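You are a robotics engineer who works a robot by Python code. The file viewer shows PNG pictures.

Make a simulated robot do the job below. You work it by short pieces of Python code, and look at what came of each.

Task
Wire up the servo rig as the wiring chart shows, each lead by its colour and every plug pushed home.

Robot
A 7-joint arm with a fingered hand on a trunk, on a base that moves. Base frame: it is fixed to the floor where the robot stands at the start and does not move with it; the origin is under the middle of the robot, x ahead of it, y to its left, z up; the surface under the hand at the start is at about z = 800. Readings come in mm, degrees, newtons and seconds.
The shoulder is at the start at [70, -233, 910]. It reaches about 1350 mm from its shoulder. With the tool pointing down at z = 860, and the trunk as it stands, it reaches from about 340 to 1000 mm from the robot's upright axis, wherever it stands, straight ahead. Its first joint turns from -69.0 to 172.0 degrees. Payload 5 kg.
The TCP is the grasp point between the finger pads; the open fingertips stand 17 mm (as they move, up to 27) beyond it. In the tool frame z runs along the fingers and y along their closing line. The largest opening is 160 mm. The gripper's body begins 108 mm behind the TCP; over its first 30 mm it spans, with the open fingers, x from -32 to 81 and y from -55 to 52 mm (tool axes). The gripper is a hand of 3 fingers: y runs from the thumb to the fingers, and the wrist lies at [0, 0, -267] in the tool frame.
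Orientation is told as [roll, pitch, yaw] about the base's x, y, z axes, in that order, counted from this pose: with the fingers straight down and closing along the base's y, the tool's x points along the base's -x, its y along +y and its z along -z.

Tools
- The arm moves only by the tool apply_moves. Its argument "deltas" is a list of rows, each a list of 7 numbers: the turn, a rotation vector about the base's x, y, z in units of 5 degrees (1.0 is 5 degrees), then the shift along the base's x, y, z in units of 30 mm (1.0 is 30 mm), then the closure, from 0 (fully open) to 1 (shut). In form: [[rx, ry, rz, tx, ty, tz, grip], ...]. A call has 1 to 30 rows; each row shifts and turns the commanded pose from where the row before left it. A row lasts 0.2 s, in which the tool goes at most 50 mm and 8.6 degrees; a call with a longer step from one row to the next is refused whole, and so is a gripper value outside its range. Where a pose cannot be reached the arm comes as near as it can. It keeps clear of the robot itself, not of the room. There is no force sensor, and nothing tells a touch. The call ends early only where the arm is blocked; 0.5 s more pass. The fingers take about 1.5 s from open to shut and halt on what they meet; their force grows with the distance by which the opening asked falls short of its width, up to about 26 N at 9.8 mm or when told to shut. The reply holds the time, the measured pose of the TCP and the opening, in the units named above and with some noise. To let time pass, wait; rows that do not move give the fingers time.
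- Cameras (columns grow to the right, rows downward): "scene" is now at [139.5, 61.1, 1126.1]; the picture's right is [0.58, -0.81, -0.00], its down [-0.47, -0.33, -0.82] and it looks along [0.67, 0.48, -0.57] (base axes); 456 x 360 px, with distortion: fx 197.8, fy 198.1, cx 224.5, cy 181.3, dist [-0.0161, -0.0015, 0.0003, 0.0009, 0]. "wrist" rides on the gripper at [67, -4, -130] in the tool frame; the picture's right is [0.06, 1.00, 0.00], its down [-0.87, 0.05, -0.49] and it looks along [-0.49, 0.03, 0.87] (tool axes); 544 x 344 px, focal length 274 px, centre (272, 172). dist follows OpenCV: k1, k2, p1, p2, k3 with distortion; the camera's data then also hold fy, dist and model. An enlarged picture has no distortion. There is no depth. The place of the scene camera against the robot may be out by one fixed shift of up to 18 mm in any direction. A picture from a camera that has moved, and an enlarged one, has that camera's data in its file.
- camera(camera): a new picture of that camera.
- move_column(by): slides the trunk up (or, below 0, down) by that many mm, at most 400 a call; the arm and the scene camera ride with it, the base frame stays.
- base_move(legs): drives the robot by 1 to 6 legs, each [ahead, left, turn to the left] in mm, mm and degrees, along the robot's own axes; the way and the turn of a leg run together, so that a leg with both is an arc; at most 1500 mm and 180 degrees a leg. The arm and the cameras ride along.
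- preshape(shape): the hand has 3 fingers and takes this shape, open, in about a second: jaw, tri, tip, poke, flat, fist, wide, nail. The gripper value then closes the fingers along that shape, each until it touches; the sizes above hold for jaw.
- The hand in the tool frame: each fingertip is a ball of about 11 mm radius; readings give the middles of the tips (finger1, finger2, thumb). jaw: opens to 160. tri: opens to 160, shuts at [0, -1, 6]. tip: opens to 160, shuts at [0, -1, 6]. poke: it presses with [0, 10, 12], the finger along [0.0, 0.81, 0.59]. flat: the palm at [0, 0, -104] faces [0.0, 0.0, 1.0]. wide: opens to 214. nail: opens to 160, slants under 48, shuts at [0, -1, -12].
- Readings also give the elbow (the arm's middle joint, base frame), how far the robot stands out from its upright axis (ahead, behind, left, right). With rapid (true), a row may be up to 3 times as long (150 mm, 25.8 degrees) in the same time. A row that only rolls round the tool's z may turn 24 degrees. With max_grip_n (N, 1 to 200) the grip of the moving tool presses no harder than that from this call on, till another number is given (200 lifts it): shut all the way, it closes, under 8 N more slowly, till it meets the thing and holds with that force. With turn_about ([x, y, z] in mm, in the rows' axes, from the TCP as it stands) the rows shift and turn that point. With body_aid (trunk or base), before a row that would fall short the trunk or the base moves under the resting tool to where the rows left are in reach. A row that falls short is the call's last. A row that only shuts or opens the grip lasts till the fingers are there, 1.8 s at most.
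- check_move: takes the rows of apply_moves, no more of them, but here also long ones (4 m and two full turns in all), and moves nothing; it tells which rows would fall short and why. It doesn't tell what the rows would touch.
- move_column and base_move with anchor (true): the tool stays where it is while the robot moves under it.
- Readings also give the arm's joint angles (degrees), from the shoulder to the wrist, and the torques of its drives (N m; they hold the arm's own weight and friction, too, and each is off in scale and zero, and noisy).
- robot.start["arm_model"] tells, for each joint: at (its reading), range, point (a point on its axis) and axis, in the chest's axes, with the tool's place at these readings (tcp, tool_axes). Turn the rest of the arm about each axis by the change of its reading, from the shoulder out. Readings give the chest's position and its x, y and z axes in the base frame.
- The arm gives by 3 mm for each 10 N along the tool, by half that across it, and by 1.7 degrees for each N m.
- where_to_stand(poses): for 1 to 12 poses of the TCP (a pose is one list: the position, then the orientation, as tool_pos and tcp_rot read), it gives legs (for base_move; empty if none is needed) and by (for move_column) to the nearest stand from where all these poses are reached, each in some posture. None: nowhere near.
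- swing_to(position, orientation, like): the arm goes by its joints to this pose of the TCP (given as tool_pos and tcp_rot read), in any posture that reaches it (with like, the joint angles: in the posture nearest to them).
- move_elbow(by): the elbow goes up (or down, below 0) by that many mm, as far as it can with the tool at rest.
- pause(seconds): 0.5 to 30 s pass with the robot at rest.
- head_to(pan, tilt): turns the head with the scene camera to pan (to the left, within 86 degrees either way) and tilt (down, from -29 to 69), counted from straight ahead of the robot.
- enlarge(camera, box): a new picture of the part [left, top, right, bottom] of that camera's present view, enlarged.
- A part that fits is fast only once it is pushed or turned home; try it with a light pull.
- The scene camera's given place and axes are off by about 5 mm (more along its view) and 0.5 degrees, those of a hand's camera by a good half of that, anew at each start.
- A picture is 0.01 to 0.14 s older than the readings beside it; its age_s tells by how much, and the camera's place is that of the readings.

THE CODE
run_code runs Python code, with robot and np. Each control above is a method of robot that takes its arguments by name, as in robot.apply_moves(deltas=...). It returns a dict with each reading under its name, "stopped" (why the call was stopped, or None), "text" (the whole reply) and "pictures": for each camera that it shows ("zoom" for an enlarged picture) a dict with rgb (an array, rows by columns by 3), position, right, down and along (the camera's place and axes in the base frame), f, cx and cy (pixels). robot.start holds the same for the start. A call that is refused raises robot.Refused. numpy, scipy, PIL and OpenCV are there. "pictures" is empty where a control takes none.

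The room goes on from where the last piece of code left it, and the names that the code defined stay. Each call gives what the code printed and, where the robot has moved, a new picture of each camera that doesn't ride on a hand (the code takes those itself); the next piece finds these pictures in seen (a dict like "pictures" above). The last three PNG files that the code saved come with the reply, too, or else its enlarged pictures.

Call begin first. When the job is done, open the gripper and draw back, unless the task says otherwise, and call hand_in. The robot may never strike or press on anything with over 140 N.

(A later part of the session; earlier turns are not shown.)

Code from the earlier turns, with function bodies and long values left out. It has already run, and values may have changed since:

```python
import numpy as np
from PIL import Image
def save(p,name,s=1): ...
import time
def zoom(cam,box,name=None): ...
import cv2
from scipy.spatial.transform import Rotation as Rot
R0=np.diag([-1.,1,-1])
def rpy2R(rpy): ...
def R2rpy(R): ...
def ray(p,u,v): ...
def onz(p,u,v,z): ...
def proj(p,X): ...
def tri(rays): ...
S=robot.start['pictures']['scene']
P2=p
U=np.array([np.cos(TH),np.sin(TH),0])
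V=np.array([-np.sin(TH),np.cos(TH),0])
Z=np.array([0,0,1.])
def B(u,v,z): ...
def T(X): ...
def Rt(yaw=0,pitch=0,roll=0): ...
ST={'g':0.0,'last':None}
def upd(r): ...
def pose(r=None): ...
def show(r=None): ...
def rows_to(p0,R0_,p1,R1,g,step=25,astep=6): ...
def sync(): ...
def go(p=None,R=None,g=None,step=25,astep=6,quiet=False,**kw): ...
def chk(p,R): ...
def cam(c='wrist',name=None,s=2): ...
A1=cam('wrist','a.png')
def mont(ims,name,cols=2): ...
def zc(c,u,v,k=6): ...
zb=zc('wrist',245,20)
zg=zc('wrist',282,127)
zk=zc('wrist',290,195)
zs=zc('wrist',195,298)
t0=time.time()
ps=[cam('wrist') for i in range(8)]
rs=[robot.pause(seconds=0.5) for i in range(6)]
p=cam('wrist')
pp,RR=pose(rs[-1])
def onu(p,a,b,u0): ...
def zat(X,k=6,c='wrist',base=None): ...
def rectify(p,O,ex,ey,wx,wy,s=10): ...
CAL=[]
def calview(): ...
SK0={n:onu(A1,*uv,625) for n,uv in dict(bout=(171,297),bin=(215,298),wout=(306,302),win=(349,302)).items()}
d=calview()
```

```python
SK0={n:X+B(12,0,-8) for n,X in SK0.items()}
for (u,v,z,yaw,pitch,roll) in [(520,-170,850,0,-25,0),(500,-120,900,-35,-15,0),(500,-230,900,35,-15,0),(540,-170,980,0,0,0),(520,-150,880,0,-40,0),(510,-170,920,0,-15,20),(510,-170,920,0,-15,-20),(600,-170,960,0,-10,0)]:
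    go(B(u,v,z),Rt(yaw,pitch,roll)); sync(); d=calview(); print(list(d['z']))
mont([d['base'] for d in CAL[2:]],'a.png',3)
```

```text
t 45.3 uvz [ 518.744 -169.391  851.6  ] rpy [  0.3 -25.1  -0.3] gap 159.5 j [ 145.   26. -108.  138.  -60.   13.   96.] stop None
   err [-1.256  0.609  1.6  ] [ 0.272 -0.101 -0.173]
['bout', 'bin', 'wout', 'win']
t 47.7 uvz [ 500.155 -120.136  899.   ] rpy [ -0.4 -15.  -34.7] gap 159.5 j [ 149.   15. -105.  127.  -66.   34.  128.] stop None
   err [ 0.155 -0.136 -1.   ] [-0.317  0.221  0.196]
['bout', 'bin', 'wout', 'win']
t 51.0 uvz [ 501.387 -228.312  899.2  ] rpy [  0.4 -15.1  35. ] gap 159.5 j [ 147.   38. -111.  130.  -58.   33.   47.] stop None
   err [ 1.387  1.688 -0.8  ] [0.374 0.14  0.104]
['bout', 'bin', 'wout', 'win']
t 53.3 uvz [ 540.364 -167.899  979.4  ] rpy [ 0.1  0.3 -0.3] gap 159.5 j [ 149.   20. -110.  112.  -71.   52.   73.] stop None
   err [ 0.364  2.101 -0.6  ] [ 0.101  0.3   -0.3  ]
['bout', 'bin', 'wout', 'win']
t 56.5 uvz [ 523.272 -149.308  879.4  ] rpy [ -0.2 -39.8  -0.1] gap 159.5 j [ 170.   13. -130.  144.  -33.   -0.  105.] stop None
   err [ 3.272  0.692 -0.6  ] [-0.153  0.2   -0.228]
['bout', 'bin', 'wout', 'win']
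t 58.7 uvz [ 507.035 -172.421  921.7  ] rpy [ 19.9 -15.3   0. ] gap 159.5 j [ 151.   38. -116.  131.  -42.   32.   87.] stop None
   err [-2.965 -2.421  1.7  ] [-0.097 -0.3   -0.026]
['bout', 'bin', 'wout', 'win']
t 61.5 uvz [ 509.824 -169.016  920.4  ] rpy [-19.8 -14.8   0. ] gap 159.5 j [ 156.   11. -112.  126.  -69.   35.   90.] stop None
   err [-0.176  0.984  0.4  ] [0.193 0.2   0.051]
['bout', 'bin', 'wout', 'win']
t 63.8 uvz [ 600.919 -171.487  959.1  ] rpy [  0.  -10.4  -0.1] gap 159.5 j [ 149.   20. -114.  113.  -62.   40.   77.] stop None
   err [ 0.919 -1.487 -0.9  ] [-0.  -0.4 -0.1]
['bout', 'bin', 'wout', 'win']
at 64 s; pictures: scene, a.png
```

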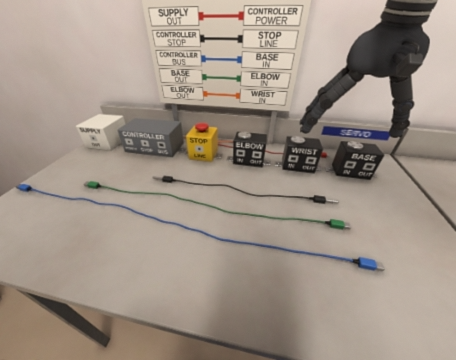

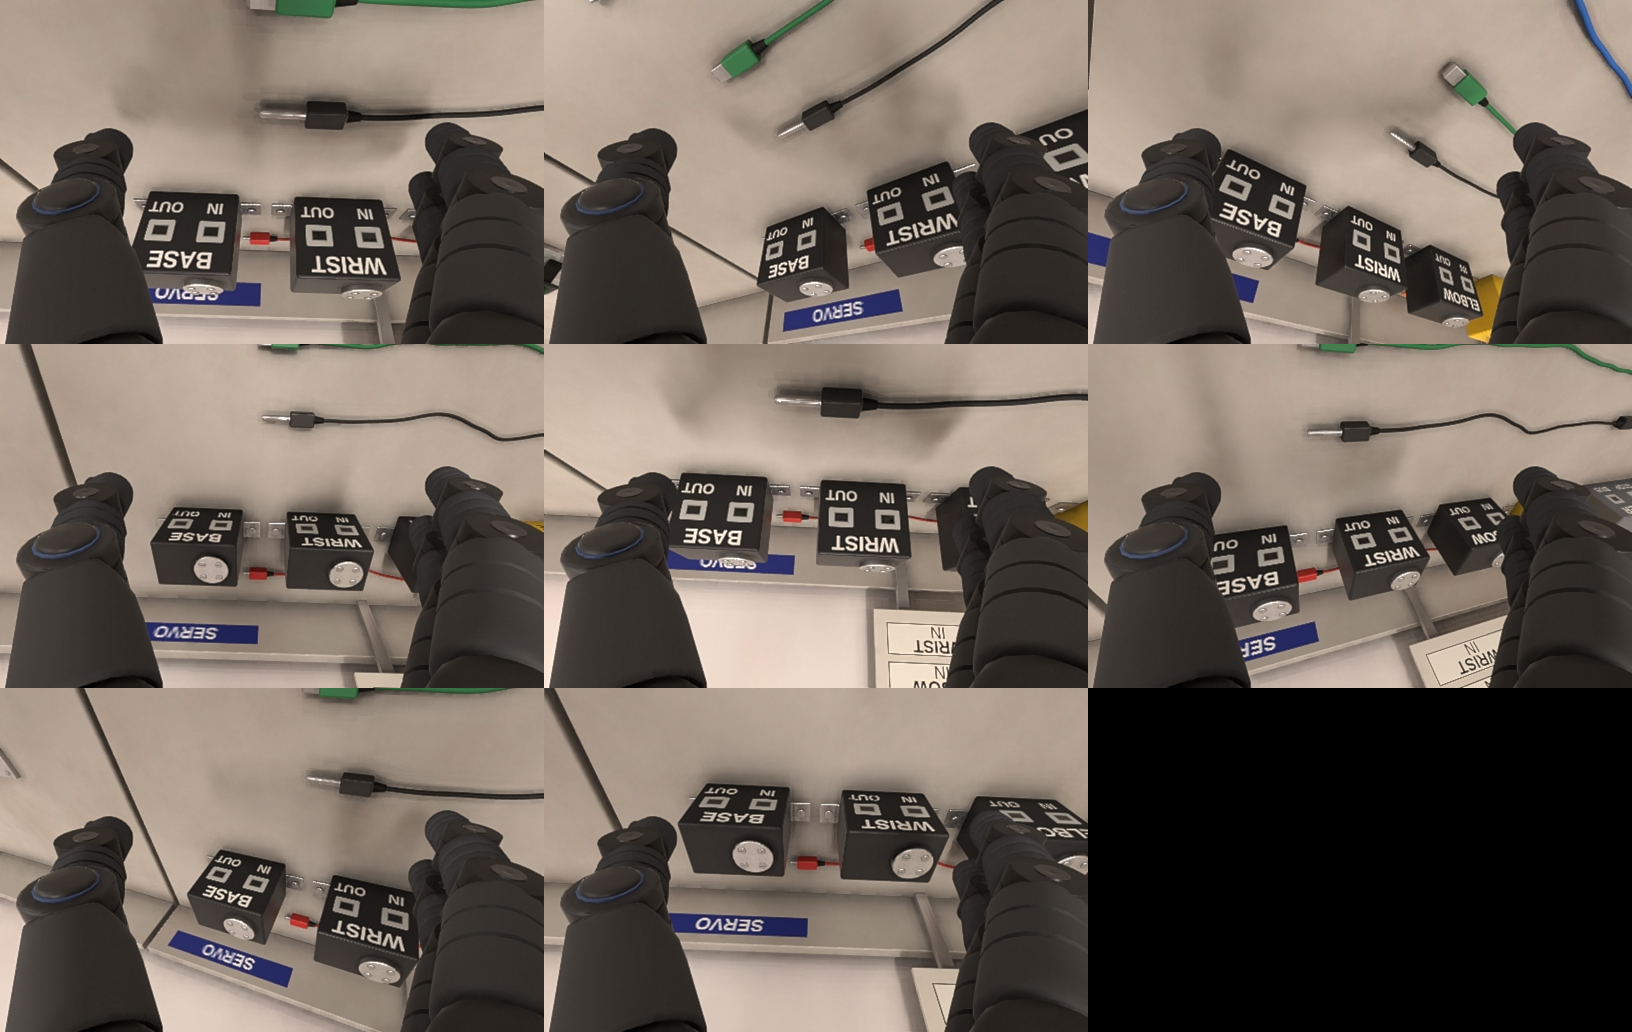

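```python
from scipy import ndimage as ndi
from scipy.optimize import least_squares
def det_hole(p,X,w=50,s=10,dbg=False):
    im=rectify(p,X,-V,-Z,w,w,s); g=cv2.GaussianBlur(im.astype(np.float32).mean(2),(0,0),1.0)
    best=None
    for th in [90,75,110,60]:
        lab,n=ndi.label(g<th)
        for i,sl in enumerate(ndi.find_objects(lab)):
            h=(sl[0].stop-sl[0].start)/s; ww=(sl[1].stop-sl[1].start)/s
            if sl[0].start==0 or sl[1].start==0 or sl[0].stop==g.shape[0] or sl[1].stop==g.shape[1]: continue
            m=lab[sl]==i+1; fill=m.mean()
            if 10.5<ww<14 and 7<h<10.5 and fill>0.8:
                cy,cx=ndi.center_of_mass(lab==i+1)
                P=X-V*((cx+.5)/s-w/2)-Z*((cy+.5)/s-w/2)
                best=(P,ww,h,m.sum()/s/s);break
        if best: break
    return best
OBS=[]
for k,d in enumerate(CAL):
    for n,p in d['z'].items():
        b=det_hole(p,SK0[n])
        if b is None: print(k,n,None); continue
        X=b[0]-p['position']; OBS.append((k,n,p,np.array([X@p['right'],X@p['down']])/(X@p['along'])))
        print(k,n,T(b[0]),b[1:])
names=list(SK0)
def Rc(p): 
    M=np.array([p['right'],p['down'],p['along']]).T; u,_,vt=np.linalg.svd(M); return u@vt
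def res(x,usetool=False):
    dt=x[:3];dR=Rot.from_rotvec(x[3:6],degrees=True).as_matrix();out=[]
    for k,n,p,xy in OBS:
        R=Rc(p);o=p['position']+R@dt;R=R@dR
        c=R.T@(x[7+3*names.index(n):10+3*names.index(n)]-o)
        out+=list((c[:2]/c[2]*(1+x[6])-xy)*c[2])
    return np.array(out+[x[6]*50])
x0=np.concatenate([np.zeros(7)]+[SK0[n] for n in names])
f=least_squares(res,x0);print(f.x[:7],np.sqrt(np.mean(f.fun**2)))
for i,n in enumerate(names): print(n,T(f.x[7+3*i:10+3*i]))
print(np.c_[[o[0] for o in OBS],f.fun[:-1].reshape(-1,2)])
print(np.sqrt(np.diag(np.linalg.inv(f.jac.T@f.jac)))*np.sqrt(np.mean(f.fun**2)))
```

```text
0 bout [ 637.    -264.094  843.612] (12.9, 9.1, np.float64(114.67999999999999))
0 bin [ 637.    -218.961  843.161] (12.9, 9.2, np.float64(115.25999999999999))
0 wout [ 637.    -120.917  842.166] (13.0, 9.2, np.float64(117.35999999999999))
0 win [637.    -74.968 841.689] (13.1, 9.2, np.float64(117.74000000000001))
1 bout [ 637.    -263.465  845.441] (12.7, 9.2, np.float64(112.52000000000001))
1 bin [ 637.    -218.931  844.779] (12.7, 9.1, np.float64(112.25999999999999))
1 wout [ 637.    -121.893  843.276] (12.9, 9.1, np.float64(114.35))
1 win [637.    -76.207 842.611] (13.1, 9.2, np.float64(116.74000000000001))
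2 bout [ 637.    -263.873  843.393] (12.6, 8.9, np.float64(110.82000000000001))
2 bin [ 637.    -219.106  843.106] (12.8, 9.0, np.float64(113.34))
2 wout [ 637.    -121.739  842.459] (13.0, 9.1, np.float64(115.82000000000001))
2 win [637.    -76.057 842.178] (13.0, 9.1, np.float64(115.54))
3 bout [ 637.    -260.148  845.253] (12.6, 8.9, np.float64(108.15))
3 bin [ 637.    -215.989  844.934] (12.6, 8.8, np.float64(109.44000000000001))
3 wout [ 637.    -120.106  844.205] (12.8, 9.0, np.float64(114.7))
3 win [637.    -75.164 843.865] (12.8, 8.9, np.float64(112.38))
4 bout [ 637.    -265.128  842.142] (12.9, 9.1, np.float64(115.84))
4 bin [ 637.    -219.312  841.543] (13.1, 9.2, np.float64(118.00999999999999))
4 wout [ 637.    -119.823  840.193] (13.2, 9.2, np.float64(117.77000000000001))
4 win [637.    -73.125 839.546] (13.4, 9.3, np.float64(120.19000000000001))
5 bout [ 637.    -262.58   847.555] (12.6, 9.3, np.float64(111.85999999999999))
5 bin [ 637.    -218.09   846.489] (12.8, 9.4, np.float64(113.49000000000001))
5 wout [ 637.    -120.989  844.087] (13.0, 9.4, np.float64(115.75999999999999))
5 win [637.    -75.292 842.978] (13.1, 9.6, np.float64(118.85999999999999))
6 bout [ 637.    -264.769  842.427] (12.7, 8.9, np.float64(111.44000000000001))
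6 bin [ 637.    -219.826  842.074] (12.8, 8.9, np.float64(112.1))
6 wout [ 637.    -122.277  841.333] (13.0, 9.1, np.float64(116.30999999999999))
6 win [637.    -76.584 841.002] (13.1, 9.1, np.float64(116.6))
7 bout [ 637.    -264.584  845.886] (12.5, 8.6, np.float64(105.33))
7 bin [ 637.    -219.709  845.325] (12.8, 9.0, np.float64(113.52000000000001))
7 wout [ 637.    -122.065  844.064] (12.9, 9.1, np.float64(115.37))
7 win [637.    -76.235 843.484] (13.0, 9.1, np.float64(114.9))
8 bout [ 637.    -264.771  845.654] (12.4, 8.9, np.float64(107.17))
8 bin [ 637.    -220.332  845.217] (12.7, 9.0, np.float64(111.97999999999999))
8 wout [ 637.    -124.012  844.294] (12.9, 9.0, np.float64(114.03))
8 win [637.    -78.843 843.853] (12.7, 8.9, np.float64(110.34))
9 bout [ 637.    -262.184  849.964] (12.4, 9.1, np.float64(107.79))
9 bin [ 637.    -218.212  848.764] (12.6, 9.2, np.float64(110.28))
9 wout [ 637.    -121.916  846.047] (12.9, 9.4, np.float64(113.75))
9 win [637.    -76.454 844.765] (12.9, 9.3, np.float64(114.55))
[-2.578  1.084 -0.32   0.01  -0.189  0.129 -0.009] 0.7655893195676273
bout [ 640.773 -269.471  843.428]
bin [ 640.357 -223.526  843.355]
wout [ 639.305 -124.542  843.28 ]
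win [638.754 -78.575 843.296]
[[ 0.     0.098 -0.238]
 [ 0.     0.007 -0.197]
 [ 0.    -0.257 -0.122]
 [ 0.    -0.399 -0.071]
 [ 1.    -0.629 -0.307]
 [ 1.    -0.457 -0.255]
 [ 1.    -0.07  -0.16 ]
 [ 1.     0.059 -0.159]
 [ 2.     0.053 -0.075]
 [ 2.     0.072 -0.1  ]
 [ 2.    -0.032 -0.123]
 [ 2.    -0.118 -0.134]
 [ 3.    -0.506  0.462]
 [ 3.    -0.565  0.385]
 [ 3.    -0.661  0.21 ]
 [ 3.    -0.688  0.126]
 [ 4.    -1.328  0.154]
 [ 4.    -1.381  0.177]
 [ 4.    -1.394  0.279]
 [ 4.    -1.414  0.335]
 [ 5.    -0.576 -0.121]
 [ 5.    -0.587 -0.038]
 [ 5.    -0.631  0.09 ]
 [ 5.    -0.628  0.114]
 [ 6.     1.267  1.356]
 [ 6.     1.061  1.364]
 [ 6.     0.642  1.378]
 [ 6.     0.457  1.396]
 [ 7.     0.481 -0.198]
 [ 7.     0.603 -0.162]
 [ 7.     0.658 -0.047]
 [ 7.     0.619  0.01 ]
 [ 8.     1.759 -1.067]
 [ 8.     1.786 -1.094]
 [ 8.     2.148 -1.128]
 [ 8.     2.354 -1.127]
 [ 9.    -0.364 -0.338]
 [ 9.    -0.416 -0.266]
 [ 9.    -0.522 -0.165]
 [ 9.    -0.503 -0.145]]
[1.713 1.398 3.225 0.244 0.303 0.131 0.012 0.791 0.703 0.912 0.762 0.694 0.875 0.722 0.74  0.861 0.72  0.787 0.884]
at 64 s; pictures: none, as the robot has not moved
```

```python
go(B(520,-170,960),Rt(0,0,0)); go(B(520,-160,850),Rt(0,0,0),step=20); sync()
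b=cam('wrist','c.png')
g1=zat(B(455,-166,808),4,base=b)
go(B(570,-145,870),Rt(0,10,0),step=20); sync()
b=cam('wrist'); k1=zat(B(525,-150,808),4,base=b)
go(B(420,-160,850),Rt(0,-35,0),step=20); sync()
b=cam('wrist'); g2=zat(B(455,-166,808),5,base=b);k2=zat(B(525,-150,808),5,base=b)
mont([g1,k1,g2,k2],'a.png')
```

```text
t 65.7 uvz [ 520.834 -169.755  959.3  ] rpy [-0.1  0.2 -0.1] gap 159.5 j [ 151.   21. -113.  116.  -65.   51.   77.] stop None
   err [ 0.834  0.245 -0.7  ] [-0.1  0.2 -0.1]
t 67.4 uvz [ 519.763 -157.841  848.   ] rpy [-0.2  0.2 -0.1] gap 159.5 j [ 143.   20. -113.  123.  -60.   40.   86.] stop None
   err [-0.237  2.159 -2.   ] [-0.2  0.2 -0.1]
t 68.9 uvz [ 568.215 -145.931  871.5  ] rpy [ 0.1 10.   0. ] gap 159.5 j [ 142.   13. -117.  110.  -63.   53.   75.] stop None
   err [-1.785 -0.931  1.5  ] [ 0.098  0.    -0.017]
t 71.1 uvz [ 457.708 -156.604  856.4  ] rpy [ -0.2 -24.3   0.4] gap 159.5 j [ 151.   26. -106.  144.  -57.   17.  103.] stop None
   err [37.708  3.396  6.4  ] [-0.211 10.699  0.3  ]
at 72 s; pictures: scene, c.png, a.png
```

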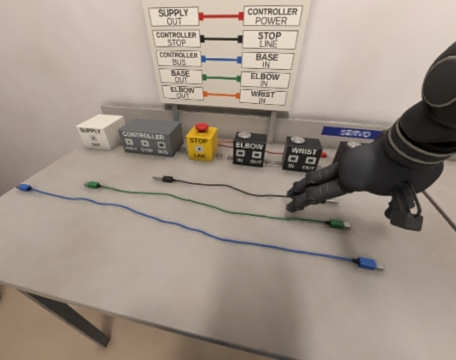

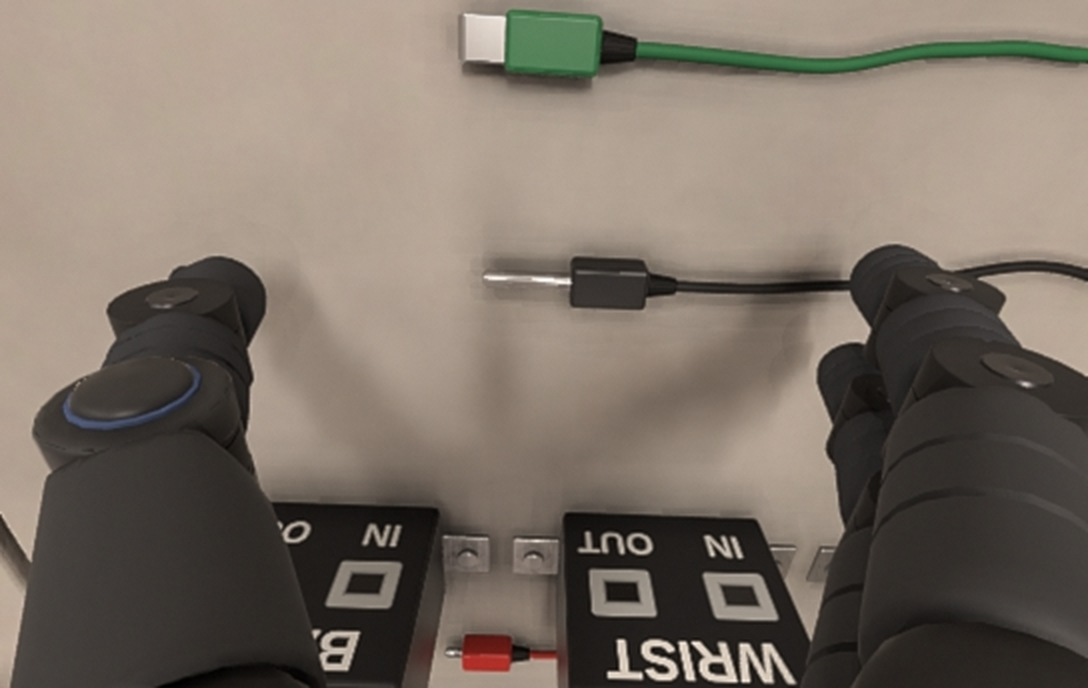

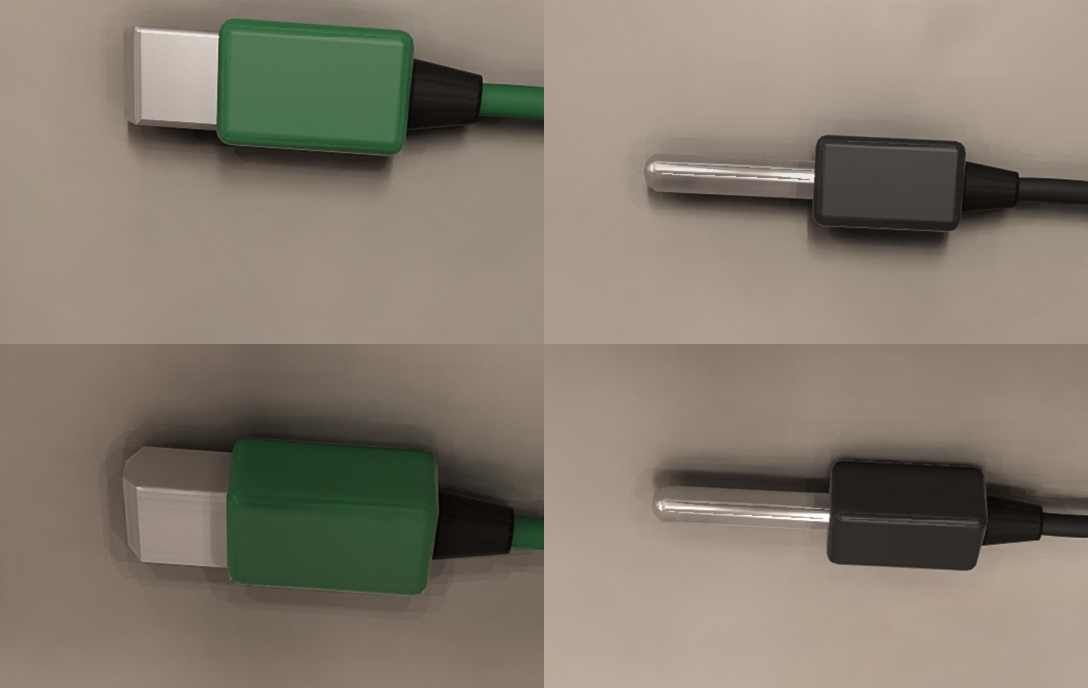

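```python
print(ST['last']['text'][:900])
sync(); show()
# triangulate
print(T(tri([ray(g1,140,28),ray(g2,140,490-344)])[0]),T(tri([ray(g1,138,123),ray(g2,141,560-344)])[0]), T(tri([ray(g1,140,28),ray(zg,660-544,133),ray(g2,140,490-344)])[0]))
print('jack tip',T(tri([ray(k1,645-544,172),ray(k2,653-544,503-344),ray(zk,82,512-344)])[0]))
print('jack cone',T(tri([ray(k1,1018-544,189),ray(k2,1043-544,523-344),ray(zk,477,527-344)])[0]))
print('usb cone',T(tri([ray(g1,482,101),ray(g2,514,531-344),ray(zg,983-544,184)])[0]))
def grid(im,s=10,step=5):
    im=im.copy();h,w=im.shape[:2]
    for x in range(0,w,s*step): im[:,x]=(im[:,x]*0.5+np.array([255,255,0])*0.5).astype(np.uint8)
    for y in range(0,h,s*step): im[y]=(im[y]*0.5+np.array([255,255,0])*0.5).astype(np.uint8)
    return im
mont([grid(rectify(g1,B(463,-167,815),V,U,70,30)),grid(rectify(k1,B(533,-150,815),V,U,70,30)),grid(rectify(g2,B(455,-167,810),V,Z,70,30)),grid(rectify(k2,B(527,-150,810),V,Z,70,30))],'a.png')
```

```text
time: 71.6
tool_pos: [483.5, -7.8, 856.7]
tcp_rot: [-0.3, -24.2, 18.4]
finger_gap: 159.5
shape: jaw
fingertips: [[14.4, 90.8, 6.5], [-15.2, 91.1, 7.8], [-0.6, -91.5, 4.3]]
joint angles: [150.6, 25.8, -106.1, 143.7, -56.8, 17.0, 103.2]
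joint torques: [23.75, -0.55, 8.13, -12.31, -0.27, -0.46, -0.01]
elbow: [334.0, -445.7, 1358.6]
trunk travel left (down, up): [-300.0, 640.0]
robot x, y, heading: [0.6, 1.7, 0.1]
stands out: [532.0, 280.0, 280.0, 541.0]
chest position: [2.7, -2.5, 908.1]
chest axes: [[1.0, -0.0001, -0.0027], [0.0001, 1.0, 0.0028], [0.0027, -0.0028, 1.0]]
head pan, tilt: [30.0, 38.0]
t 72.1 uvz [ 457.425 -156.828  856.7  ] rpy [ -0.3 -24.2   0.4] gap 159.5 j [ 151.   26. -106.  144.  -57.   17.  103.] stop None
[ 450.635 -182.591  810.686] [ 461.776 -183.07   810.35 ] [ 450.236 -183.063  810.179]
jack tip [ 526.856 -178.775  805.215]
jack cone [ 525.618 -112.973  805.228]
usb cone [ 455.955 -136.407  806.159]
at 72 s; pictures: scene, a.png
```

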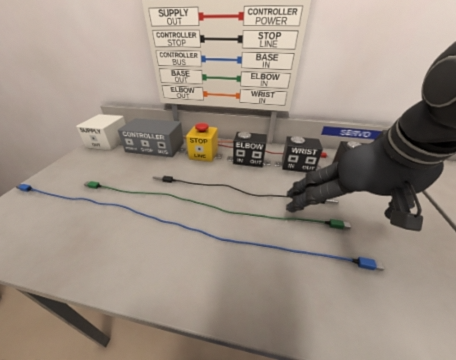

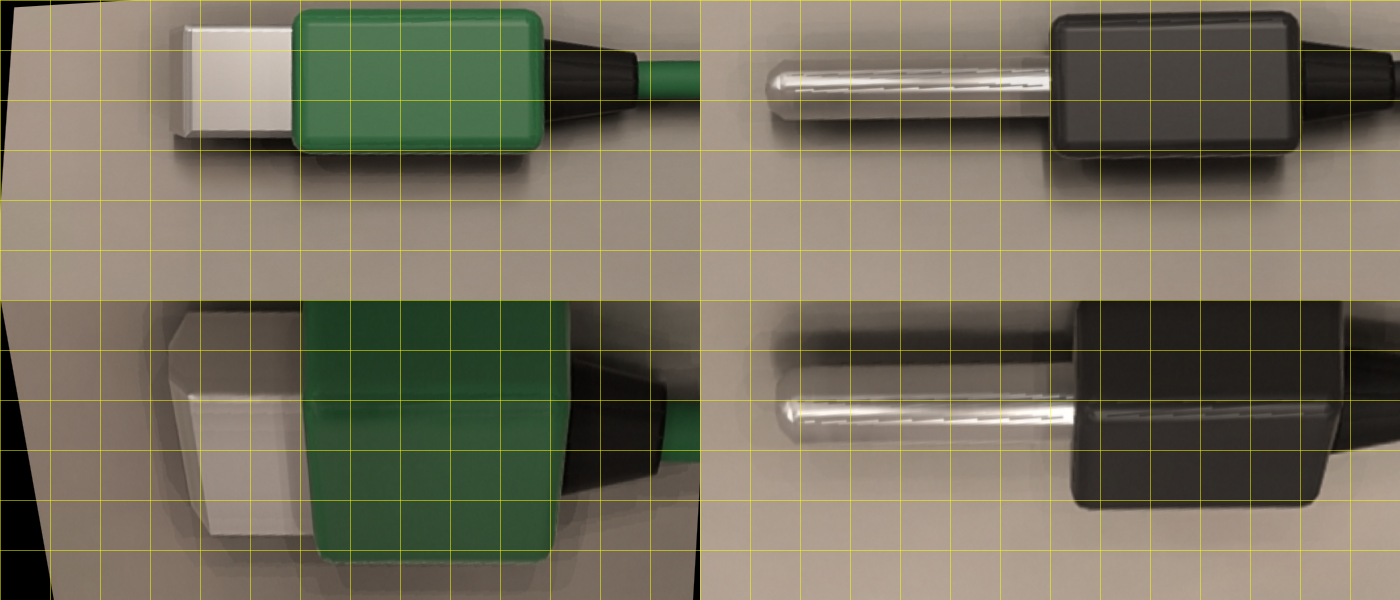

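```python
def go(p=None,R=None,g=None,step=25,astep=6,quiet=False,tol=7,**kw):
    p=ST['p'] if p is None else np.array(p,float); R=ST['R'] if R is None else R
    if g is not None: ST['g']=g
    rows=rows_to(ST['p'],ST['R'],p,R,ST['g'],step,astep)
    for i in range(0,len(rows),30):
        r=upd(robot.apply_moves(deltas=rows[i:i+30],**kw))
        if r['stopped'] or 'short' in r['text']:
            print('STOPPED',r['stopped'],r['text'][:300],'...',r['text'][-300:]); ST['p'],ST['R']=pose(r); raise RuntimeError('stopped')
    ST['p'],ST['R']=p,R
    pm,Rm=pose(r); e=pm-p; ea=Rot.from_matrix(Rm@R.T).as_rotvec(degrees=True)
    if not quiet: show(r); print('   err',T(e),T(ea))
    if np.linalg.norm(e)>tol or np.linalg.norm(ea)>3:
        print('LARGE ERROR',T(e),T(ea),r['text'][:200],r['text'][-200:]); ST['p'],ST['R']=pm,Rm; raise RuntimeError('err')
    return r
np.set_printoptions(precision=2)
go(B(520,-100,1020),Rt())
r=robot.head_to(pan=86,tilt=25); a=cam('scene')
r=robot.head_to(pan=60,tilt=45); b=cam('scene')
mont([a,b],'a.png')
print(T(onz(P2,168,113,0)),T(onz(S,110,345,0)))
```

```text
t 74.2 uvz [ 517.63  -97.74 1019.1 ] rpy [ 0.2 -0.2 -0.4] gap 159.5 j [ 155.   15. -110.  110.  -64.   57.   80.] stop None
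   err [-2.37  2.26 -0.9 ] [ 0.2 -0.2 -0.4]
[ 352.25 1622.17    0.  ] [280.07 611.47   0.  ]
at 77 s; pictures: scene, a.png
```

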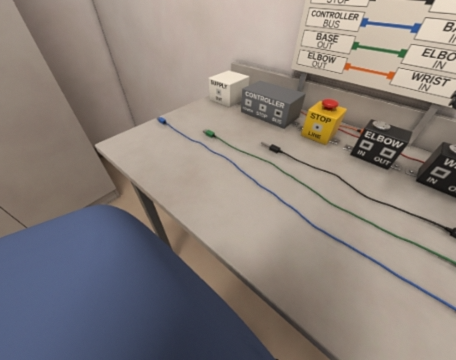

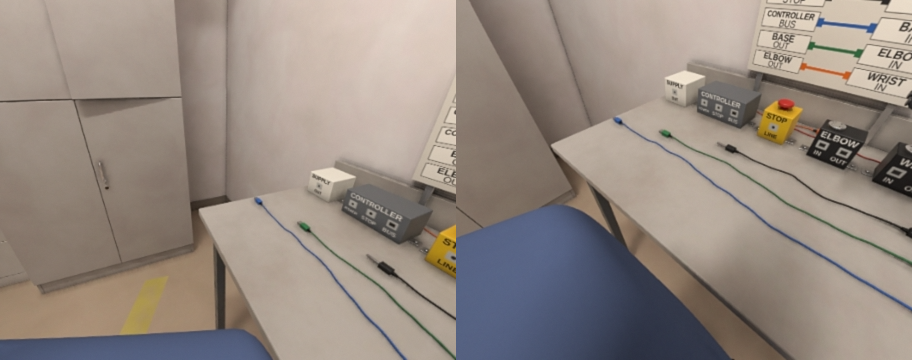

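```python
TH=np.radians(18.6)
U=np.array([np.cos(TH),np.sin(TH),0]);V=np.array([-np.sin(TH),np.cos(TH),0])
t=B(-60,330,0)
r=upd(robot.move_column(by=120)); print(r['stopped'])
r=upd(robot.base_move(legs=[[float(t[0]),float(t[1]),0],[0,0,18.6]])); print(r['text'])
sync(); show()
robot.head_to(pan=-10,tilt=42)
```

```text
None
time: 82.5
tool_pos: [312.4, 522.7, 1139.5]
tcp_rot: [0.2, -0.3, 36.6]
finger_gap: 159.5
shape: jaw
fingertips: [[14.4, 90.8, 6.5], [-15.2, 91.1, 7.8], [-0.6, -91.5, 4.3]]
joint angles: [154.6, 15.1, -109.6, 110.3, -64.5, 57.3, 80.1]
joint torques: [27.53, 6.48, 8.5, -14.16, 0.2, -0.06, -0.06]
elbow: [255.0, 66.7, 1524.5]
trunk travel left (down, up): [-420.0, 520.0]
robot x, y, heading: [-158.6, 289.0, 18.9]
stands out: [579.0, 280.0, 280.0, 430.0]
chest position: [-157.1, 287.4, 1029.6]
chest axes: [[0.9459, 0.3245, -0.0029], [-0.3245, 0.9459, 0.0024], [0.0035, -0.0014, 1.0]]
head pan, tilt: [60.0, 45.1]
t 83.0 uvz [ 463.4   395.98 1139.2 ] rpy [ 0.2 -0.3 18. ] gap 159.5 j [ 155.   15. -110.  110.  -64.   57.   80.] stop None
at 85 s; pictures: scene
```

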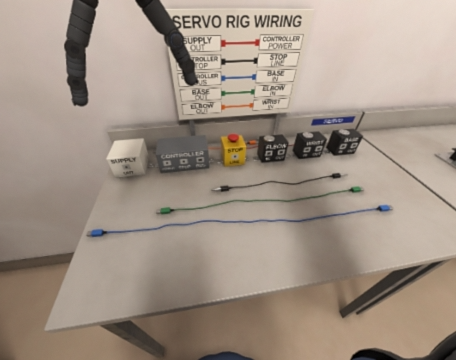

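```python
def hires(k=2,c='wrist'):
    b=cam(c); H,W_=b['rgb'].shape[:2]
    out=np.zeros((H*k,W_*k,3),np.uint8)
    q=dict(b); q['f']=b['f']*k;q['cx']=b['cx']*k;q['cy']=b['cy']*k; q.pop('dist',None); q.pop('fy',None)
    for i in range(k):
        for j in range(k):
            z=robot.enlarge(camera=c,box=[max(0,W_*i//k-2),max(0,H*j//k-2),min(W_,W_*(i+1)//k+2),min(H,H*(j+1)//k+2)])['pictures']['zoom']
            xs=np.arange(W_*i,W_*(i+1))+.5; ys=np.arange(H*j,H*(j+1))+.5
            mx=(xs-q['cx'])/q['f']*z['f']+z['cx']-.5; my=(ys-q['cy'])/q['f']*z['f']+z['cy']-.5
            MX,MY=np.meshgrid(mx.astype(np.float32),my.astype(np.float32))
            out[H*j:H*(j+1),W_*i:W_*(i+1)]=cv2.remap(z['rgb'],MX,MY,cv2.INTER_LINEAR,borderMode=cv2.BORDER_REPLICATE)
    q['rgb']=out; return q
SV=[]
for i,v in enumerate([430,200,-30]):
    go(B(690,v,1000),Rt(0,0),step=35); sync(); q=hires(2); SV.append(q); save(q,'abc'[i]+'.png')
```

```text
t 87.3 uvz [ 689.2   430.77 1001.  ] rpy [-0.2  0.2  0.2] gap 159.5 j [ 138.    4. -122.   89.  -64.   48.   83.] stop None
   err [-0.8   0.77  1.  ] [-0.2  0.2  0.2]
t 89.7 uvz [690.65 199.01 998.  ] rpy [ 0.3 -0.3 -0.1] gap 159.5 j [ 142.   23. -129.  100.  -67.   43.   70.] stop None
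   err [ 0.65 -0.99 -2.  ] [ 0.3 -0.3 -0.1]
t 92.0 uvz [ 687.9   -30.82 1000.  ] rpy [ 0.2  0.3 -0.1] gap 159.5 j [ 148.   35. -143.   99.  -72.   42.   49.] stop None
   err [-2.1  -0.82  0.  ] [ 0.2  0.3 -0.1]
at 92 s; pictures: scene, a.png, b.png, c.png
```

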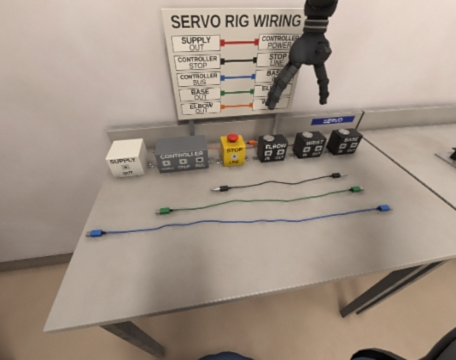

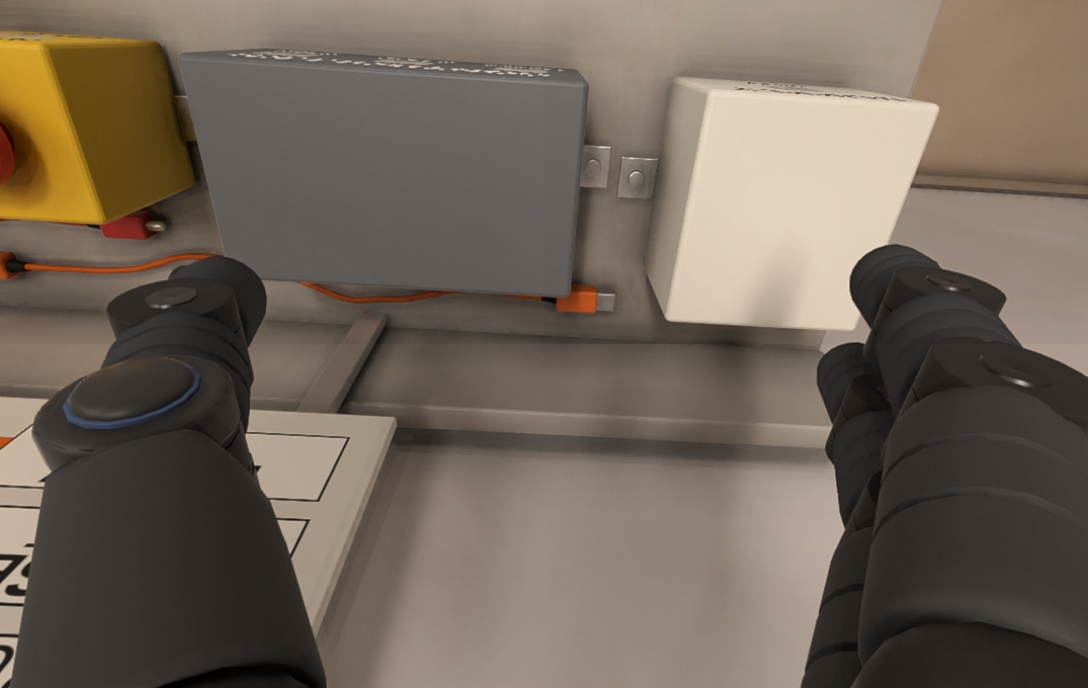

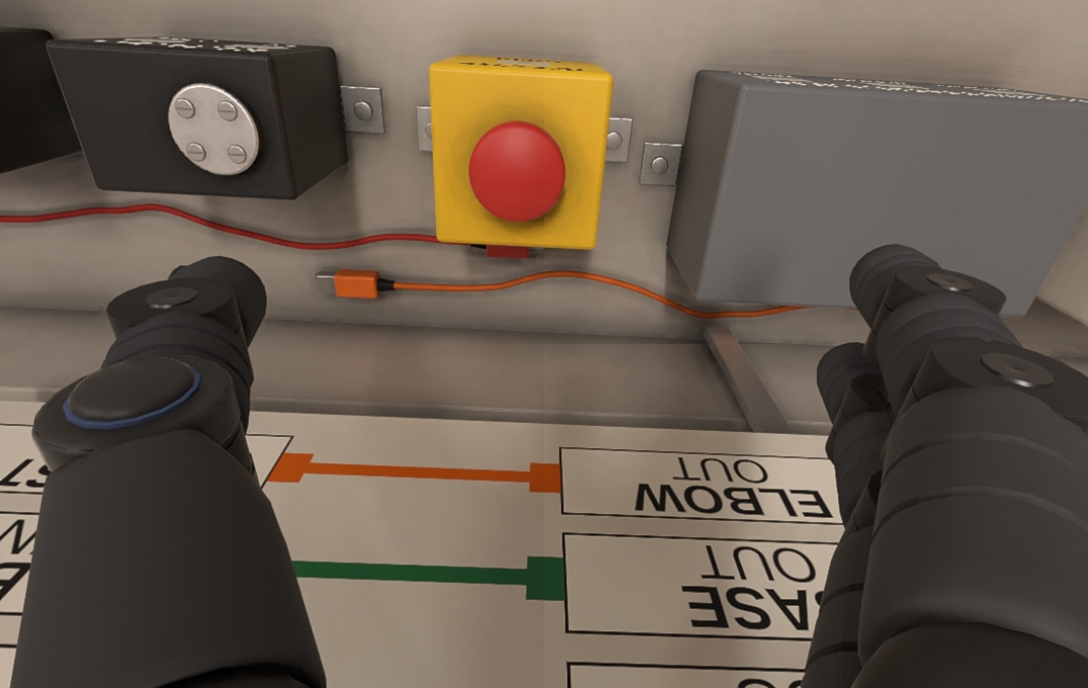

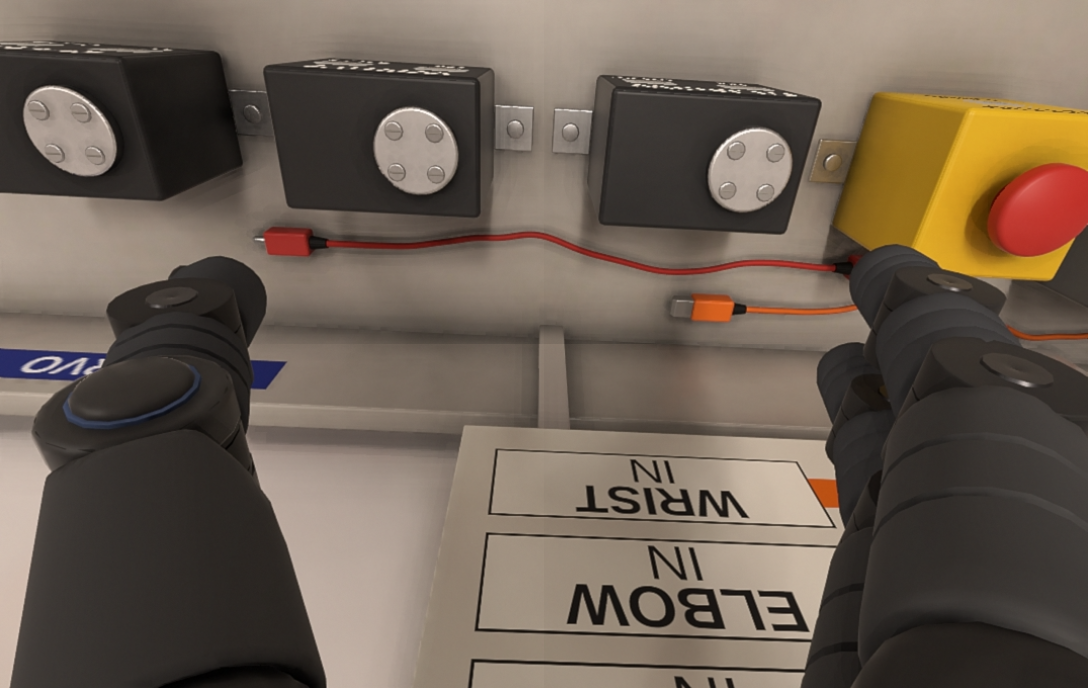

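```python
a,b,c=SV
def tr(*obs):
    X,e=tri([ray(p,u,v) for p,u,v in obs]); return T(X),np.round(e,1)
print('orangeR body',tr((b,357,284),(c,712,308)))
print('redL',T(onz(a,128,226,810)),'redR',T(onz(c,287,241,810)),'redR tip',T(onz(c,255,240,806)),'orangeL',T(onz(a,577,299,810)), T(onz(a,615,301,809)))
print('backboard foot',T(onz(a,700,343,800)),T(onz(b,500,335,800)),T(onz(c,400,328,800)),'post foot',T(onz(a,372,313,800)),T(onz(c,552,326,800)),tr((a,372,313),(b,718,327)))
print('chart corner L',T(onu(a,397,418,790)),'R',T(onu(c,463,425,790)))
print('chart label corner',tr((b,293,435),(c,800,462)))
print('stop top back corners',tr((b,440,243),(c,920,272)),tr((b,596,248),(a,102,222)))
print('stop button',tr((b,517,171),(c,1045,208)))
print('elbow top back',tr((b,295,197),(c,787,233)),tr((b,98,187),(c,602,224)),'front',tr((b,270,54),(c,821,98)))
print('horn',tr((b,213,129),(c,750,170)))
print('ctl top',tr((b,745,85),(a,181,54)),tr((b,1025,315),(a,570,293)))
for n,(p,u,v) in dict(sFL=(a,939,104),sFR=(a,709,92),sBR=(a,668,321),sBL=(a,855,329),cFL=(a,588,83),cBL=(a,570,293),wBL=(c,478,215),wBR=(c,287,206),bBL=(c,162,199)).items(): print(n,T(onz(p,u,v,872)))
```

```text
orangeR body (array([769.91,  84.39, 806.71]), array([0.1, 0.1]))
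redL [737.26 182.62 810.  ] redR [ 739.5  -182.82  810.  ] redR tip [ 741.47 -204.09  806.  ] orangeL [766.89 455.84 810.  ] [767.1  480.47 809.  ]
backboard foot [798.82 544.57 800.  ] [804.97 175.03 800.  ] [ 800.44 -121.3   800.  ] post foot [790.92 320.54 800.  ] [792.82 -18.5  800.  ] (array([789.66, 321.14, 801.72]), array([0.3, 0.3]))
chart corner L [790.   364.11 913.41] R [790.   -63.79 915.92]
chart label corner (array([785.31,  92.9 , 936.91]), array([0.4, 0.4]))
stop top back corners (array([710.86, 151.4 , 884.38]), array([0.7, 0.7])) (array([711.32, 223.9 , 879.52]), array([0.1, 0.1]))
stop button (array([674.71, 185.95, 894.54]), array([0.3, 0.3]))
elbow top back (array([696.45,  85.39, 877.92]), array([0.4, 0.4])) (array([697.37,  -2.43, 877.5 ]), array([0.5, 0.5])) front (array([638.62,  84.28, 876.5 ]), array([0.2, 0.2]))
horn (array([667.97,  58.63, 883.88]), array([0.2, 0.2]))
ctl top (array([638.26, 277.87, 877.86]), array([0.3, 0.3])) (array([734.17, 445.81, 877.28]), array([0.6, 0.6]))
sFL [636.21 597.65 872.  ]
sFR [638.11 497.37 872.  ]
sBR [748.33 499.22 872.  ]
sBL [746.34 599.08 872.  ]
cFL [638.06 445.18 872.  ]
cBL [735.78 446.2  872.  ]
wBL [698.64 -61.16 872.  ]
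wBR [ 699.7  -151.17  872.  ]
bBL [ 699.85 -209.11  872.  ]
at 92 s; pictures: none, as the robot has not moved
```

```python
from scipy.spatial import ConvexHull
import itertools
def rbox(x0,x1,hy,hz,r):
    d=[]
    for el in np.radians([0,30,60,90]):
        for az in np.radians([0,30,60,90]):
            d.append([np.cos(el)*np.cos(az),np.cos(el)*np.sin(az),np.sin(el)])
    d=np.unique(np.round(d,6),axis=0);P=[]
    for s in itertools.product([-1,1],repeat=3):
        s=np.array(s);c=np.array([(x0+x1)/2,0,0])+s*(np.array([(x1-x0)/2,hy,hz])-r)
        P.append(c+d*s*r)
    return np.vstack(P)
def ring(x,r,n=24): a=np.arange(n)*2*np.pi/n; return np.c_[np.full(n,x),r*np.cos(a),r*np.sin(a)]
def rect(x,a,b): return np.array([[x,a,b],[x,-a,b],[x,-a,-b],[x,a,-b]],float)
DIM={'usb':dict(L=25.5,hy=7.25,hz=6,r=1.5,ml=13,my=6,mz=4,ch=1.5,cl=10,c0=4.4,c1=2.9),
     'jack':dict(L=25.5,hy=7.25,hz=6,r=1.5,ml=30,mr=3.17,ch=2.0,cl=10,c0=4.4,c1=2.9),
     'barrel':dict(L=25.5,hy=7.25,hz=6,r=1.5,ml=10,mr=2.75,ch=1.5,cl=10,c0=4.4,c1=2.9)}
def parts(D):
    body=rbox(-D['L'],0,D['hy'],D['hz'],D['r'])
    cone=np.vstack([ring(-D['L'],D['c0']),ring(-D['L']-D['cl'],D['c1'])])
    if 'my' in D: met=np.vstack([rect(0,D['my'],D['mz']),rect(D['ml']-D['ch'],D['my'],D['mz']),rect(D['ml'],D['my']-D['ch'],D['mz']-D['ch'])])
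    else: met=np.vstack([ring(0,D['mr'])]+[ring(D['ml']-D['ch']+D['ch']*np.sin(a),D['mr']-D['ch']+D['ch']*np.cos(a)) for a in np.radians([0,30,60,90])])
    return [body,met,cone]
def projN(p,X):
    X=X-p['position'];z=X@p['along']
    return np.c_[p['cx']+p['f']*(X@p['right'])/z,p['cy']+p['f']*(X@p['down'])/z]
def silh(p,P,F,R,sp=4):
    oc=R.T@(p['position']-F); eq=[ConvexHull(q).equations for q in P]; out=[]
    for k,q in enumerate(P):
        uv=projN(p,F+q@R.T);h=ConvexHull(uv).vertices; acc=0
        for i,j in zip(h,np.roll(h,-1)):
            e=uv[j]-uv[i];l=np.linalg.norm(e)
            if l<1e-6: continue
            n=np.array([e[1],-e[0]])/l
            while acc<l:
                t=acc/l;acc+=sp; X=q[i]*(1-t)+q[j]*t; ok=True
                for m,E in enumerate(eq):
                    if m==k: continue
                    a=E[:,:3]@X+E[:,3]-0.25; b=E[:,:3]@(oc-X)
                    with np.errstate(divide='ignore',invalid='ignore'): tt=-a/b
                    lo=max([0]+list(tt[b<0])); hi=min([1]+list(tt[b>0]))
                    if lo<=hi: ok=False;break
                if ok: out.append((k,i,j,t,n[0],n[1]))
            acc-=l
    return np.array(out)
def pts_of(P,Sx): 
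    return np.array([P[int(k)][int(i)]*(1-t)+P[int(k)][int(j)]*t for k,i,j,t,_,_ in Sx])
def edge_search(p,uv,n,rad):
    if 'lab' not in p: p['lab']=cv2.GaussianBlur(cv2.cvtColor(p['rgb'].astype(np.float32)/255,cv2.COLOR_RGB2Lab),(0,0),0.7)
    s=np.arange(-rad-1,rad+1.01,0.25); tg=np.c_[-n[:,1],n[:,0]]; pr=0
    for o in (-1.5,0,1.5):
        Q=uv[:,None]+s[None,:,None]*n[:,None]+o*tg[:,None]-0.5
        pr=pr+cv2.remap(p['lab'],Q[...,0].astype(np.float32),Q[...,1].astype(np.float32),cv2.INTER_LINEAR,borderMode=cv2.BORDER_REPLICATE)/3
    g=np.linalg.norm((pr[:,8:]-pr[:,:-8])*[1,1.5,1.5],axis=2); ss=s[4:-4]
    k=np.argmax(g*np.exp(-0.5*(ss/(rad*0.8))**2),1)
    off=[];
    for i,kk in enumerate(k):
        while 0<kk<len(ss)-1 and max(g[i,kk-1],g[i,kk+1])>g[i,kk]: kk+=1 if g[i,kk+1]>g[i,kk-1] else -1
        k[i]=kk
    H,W_=p['rgb'].shape[:2]
    ins=(uv[:,0]>3)&(uv[:,0]<W_-3)&(uv[:,1]>3)&(uv[:,1]<H-3)&(k>0)&(k<len(ss)-1)
    return ss[k],g[np.arange(len(k)),k]*ins
def Rp(yaw=0,pitch=0,roll=0): return Rot.from_euler('xyz',[roll,pitch,yaw+np.degrees(TH)],degrees=True).as_matrix()
def ypr(R): e=Rot.from_matrix(Rp().T@R).as_euler('xyz',degrees=True); return e[::-1]
def overlay(p,D,F,R,s=1,col=(255,255,0)):
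    P=parts(D);Sx=silh(p,P,F,R,5); uv=projN(p,F+pts_of(P,Sx)@R.T)
    im=cv2.resize(p['rgb'],None,fx=s,fy=s,interpolation=cv2.INTER_CUBIC)
    for a,b in uv*s-0.5:
        cv2.circle(im,(int(round(a)),int(round(b))),0 if s==1 else 1,col,-1)
    return im
def fitdims(views,D,F,R,keys,rads=(12,8,5,3,2,2)):
    D=dict(D); sh=np.zeros((len(views),3))
    for rad in rads:
        P=parts(D);M=[]
        for p,s_ in zip(views,sh):
            Sx=silh(p,P,F+s_,R);uv=projN(p,F+s_+pts_of(P,Sx)@R.T);n=Sx[:,4:6]
            o,g=edge_search(p,uv,n,rad); M.append((Sx,uv+o[:,None]*n,n,np.clip(g/8,0,1)))
        kk=keys if rad<=5 else []
        def un(x):
            D2=dict(D)
            for k,v in zip(kk,x[6+3*len(views):]): D2[k]=D[k]+v
            return F+x[:3],R@Rot.from_rotvec(x[3:6],degrees=True).as_matrix(),sh+x[6:6+3*len(views)].reshape(-1,3),D2
        def rs(x):
            F2,R2,s2,D2=un(x);P2=parts(D2)
            return np.concatenate([((projN(p,F2+s_+pts_of(P2,Sx)@R2.T)-t)*n).sum(1)*w for p,s_,(Sx,t,n,w) in zip(views,s2,M)]+[s2.ravel()*1.5,x[6+3*len(views):]*0.5])
        f=least_squares(rs,np.zeros(6+3*len(views)+len(kk)),loss='soft_l1',f_scale=0.7,max_nfev=15); F,R,sh,D=un(f.x)
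    return D,F,R,sh
vs=[g1,zg,g2]
D,F,R,sh=fitdims(vs,DIM['usb'],B(456,-171.7,806).dot(np.eye(3))*0+ (np.array([np.cos(np.radians(18)),np.sin(np.radians(18)),0])*456.2+np.array([-np.sin(np.radians(18)),np.cos(np.radians(18)),0])*-171.7+[0,0,806]),Rp(-90),['L','hy','hz','r','ml','my','mz','ch','cl','c0','c1'])
print({k:round(v,2) for k,v in D.items()},T(F),ypr(R),sh); Du=D
o1=[overlay(p,D,F+s_,R) for p,s_ in zip(vs,sh)]
vs=[k1,zk,k2]
D,F,R,sh=fitdims(vs,DIM['jack'],(np.array([np.cos(np.radians(18)),np.sin(np.radians(18)),0])*526.3+np.array([-np.sin(np.radians(18)),np.cos(np.radians(18)),0])*-148.8+[0,0,805.5]),Rp(-90),['L','hy','hz','r','ml','mr','ch','cl','c0','c1'])
print({k:round(v,2) for k,v in D.items()},T(F),ypr(R),sh); Dj=D
mont(o1+[overlay(p,D,F+s_,R) for p,s_ in zip(vs,sh)],'a.png',3)
```

```text
{'L': np.float64(26.01), 'hy': np.float64(7.46), 'hz': np.float64(6.34), 'r': np.float64(2.2), 'ml': np.float64(12.66), 'my': np.float64(5.69), 'mz': np.float64(4.17), 'ch': np.float64(1.54), 'cl': np.float64(9.84), 'c0': np.float64(4.33), 'c1': np.float64(2.86)} [ 454.08 -177.83  806.1 ] [-90.44   0.41  -1.19] [[ 0.27 -0.06  0.62]
 [-0.45 -0.69 -0.41]
 [ 0.09  1.72 -0.07]]
{'L': np.float64(25.92), 'hy': np.float64(7.48), 'hz': np.float64(6.38), 'r': np.float64(2.15), 'ml': np.float64(29.81), 'mr': np.float64(3.13), 'ch': np.float64(2.51), 'cl': np.float64(9.86), 'c0': np.float64(4.38), 'c1': np.float64(2.89)} [ 524.82 -155.11  804.91] [-89.68   0.15  -0.95] [[ 0.36 -0.24  0.1 ]
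 [-0.43 -0.28 -0.58]
 [ 0.03  2.02  0.33]]
at 92 s; pictures: a.png
```

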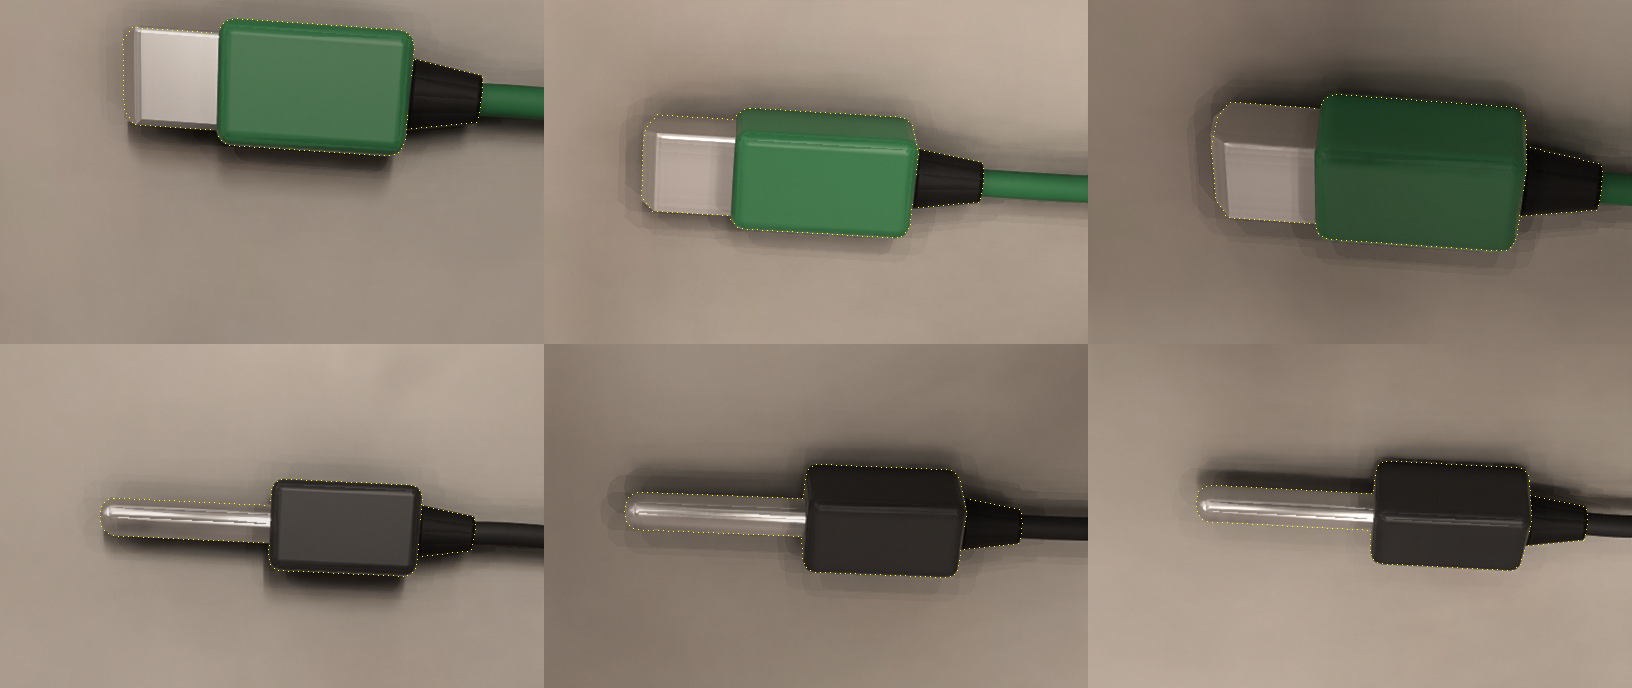

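```python
DIM['usb'].update(L=26,hy=7.5,hz=6.37,r=2.15,ml=12.7,my=5.75,mz=4.15,ch=1.5,cl=9.9,c0=4.37,c1=2.88)
DIM['jack'].update(L=26,hy=7.5,hz=6.37,r=2.15,ml=29.9,mr=3.15,ch=2.5,cl=9.9,c0=4.37,c1=2.88)
DIM['barrel'].update(L=26,hy=7.5,hz=6.37,r=2.15,cl=9.9,c0=4.37,c1=2.88)
def fitpose(p,D,F,R,rads=(14,10,6,4,3,2),sig=(20,20,20,5,5,20),mask=None,piv=-10):
    # sig: prior sd on x,y,z (plug axes, mm) and roll,pitch,yaw (deg)
    P=parts(D);x=np.zeros(6);sig=np.array(sig,float);pv=np.array([piv,0,0.])
    def un(x):
        R2=R@Rot.from_rotvec(x[3:6],degrees=True).as_matrix(); return F+R@(x[:3]+pv)-R2@pv,R2
    for rad in rads:
        F2,R2=un(x);Sx=silh(p,P,F2,R2,3);X=pts_of(P,Sx);uv=projN(p,F2+X@R2.T);n=Sx[:,4:6]
        o,g=edge_search(p,uv,n,rad);t=uv+o[:,None]*n;w=np.clip((g-1)/7,0,1)
        if mask is not None: w=w*mask(X,Sx)
        def rs(x):
            F2,R2=un(x); e=((projN(p,F2+X@R2.T)-t)*n).sum(1); c=max(0.8,rad/4)
            return np.concatenate([w*np.sign(e)*c*np.sqrt(np.log1p((e/c)**2))*0.5,x/sig])
        f=least_squares(rs,x,max_nfev=20);x=f.x
    F2,R2=un(x); e=((projN(p,F2+X@R2.T)-t)*n).sum(1)
    return F2,R2,float(np.mean((np.abs(e)<1.2)&(w>0.2)))
def toH(X,r=None):
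    p,R=pose(r); return (R@R0).T@(np.array(X)-p)
PHI=12.
def grasp_pose(F,yaw,d=11.5,phi=PHI,z=None):
    ph=np.radians(phi);y0=(37-15*np.sin(ph))/2/np.cos(ph);a=np.array([np.cos(ph),-np.sin(ph),0])
    FH=np.array([7.5,0,0])+a*(np.array([7.5,y0,0])@a+d)
    R=Rt(yaw+phi);p=F-(R@R0)@FH
    return p,R
go(B(520,100,980),Rt(30),g=0.65,step=35)
p,R=grasp_pose(B(522,245,806),90); p[2]=880
print(chk(p,R))
go(p,R); sync()
b=hires(2); save(b,'a.png')
```

```text
t 94.4 uvz [522.48 101.87 981.  ] rpy [ 0.   0.1 30.1] gap 61.7 j [ 152.   39. -129.  125.  -69.   39.   47.] stop None
   err [2.48 1.87 1.  ] [-0.05  0.09  0.1 ]
every row is in reach
fingertips at the last pose, as now bent (base frame): [[400.0, 347.0, 874.0], [385.0, 373.0, 874.0], [465.0, 403.0, 876.0]]
t 97.4 uvz [526.   224.56 880.2 ] rpy [ -0.1   0.  102. ] gap 56.5 j [ 140.   28. -124.  127.  -59.   30.   -8.] stop None
   err [2.44 2.13 0.2 ] [ 0.02 -0.1   0.  ]
at 98 s; pictures: scene, a.png
```

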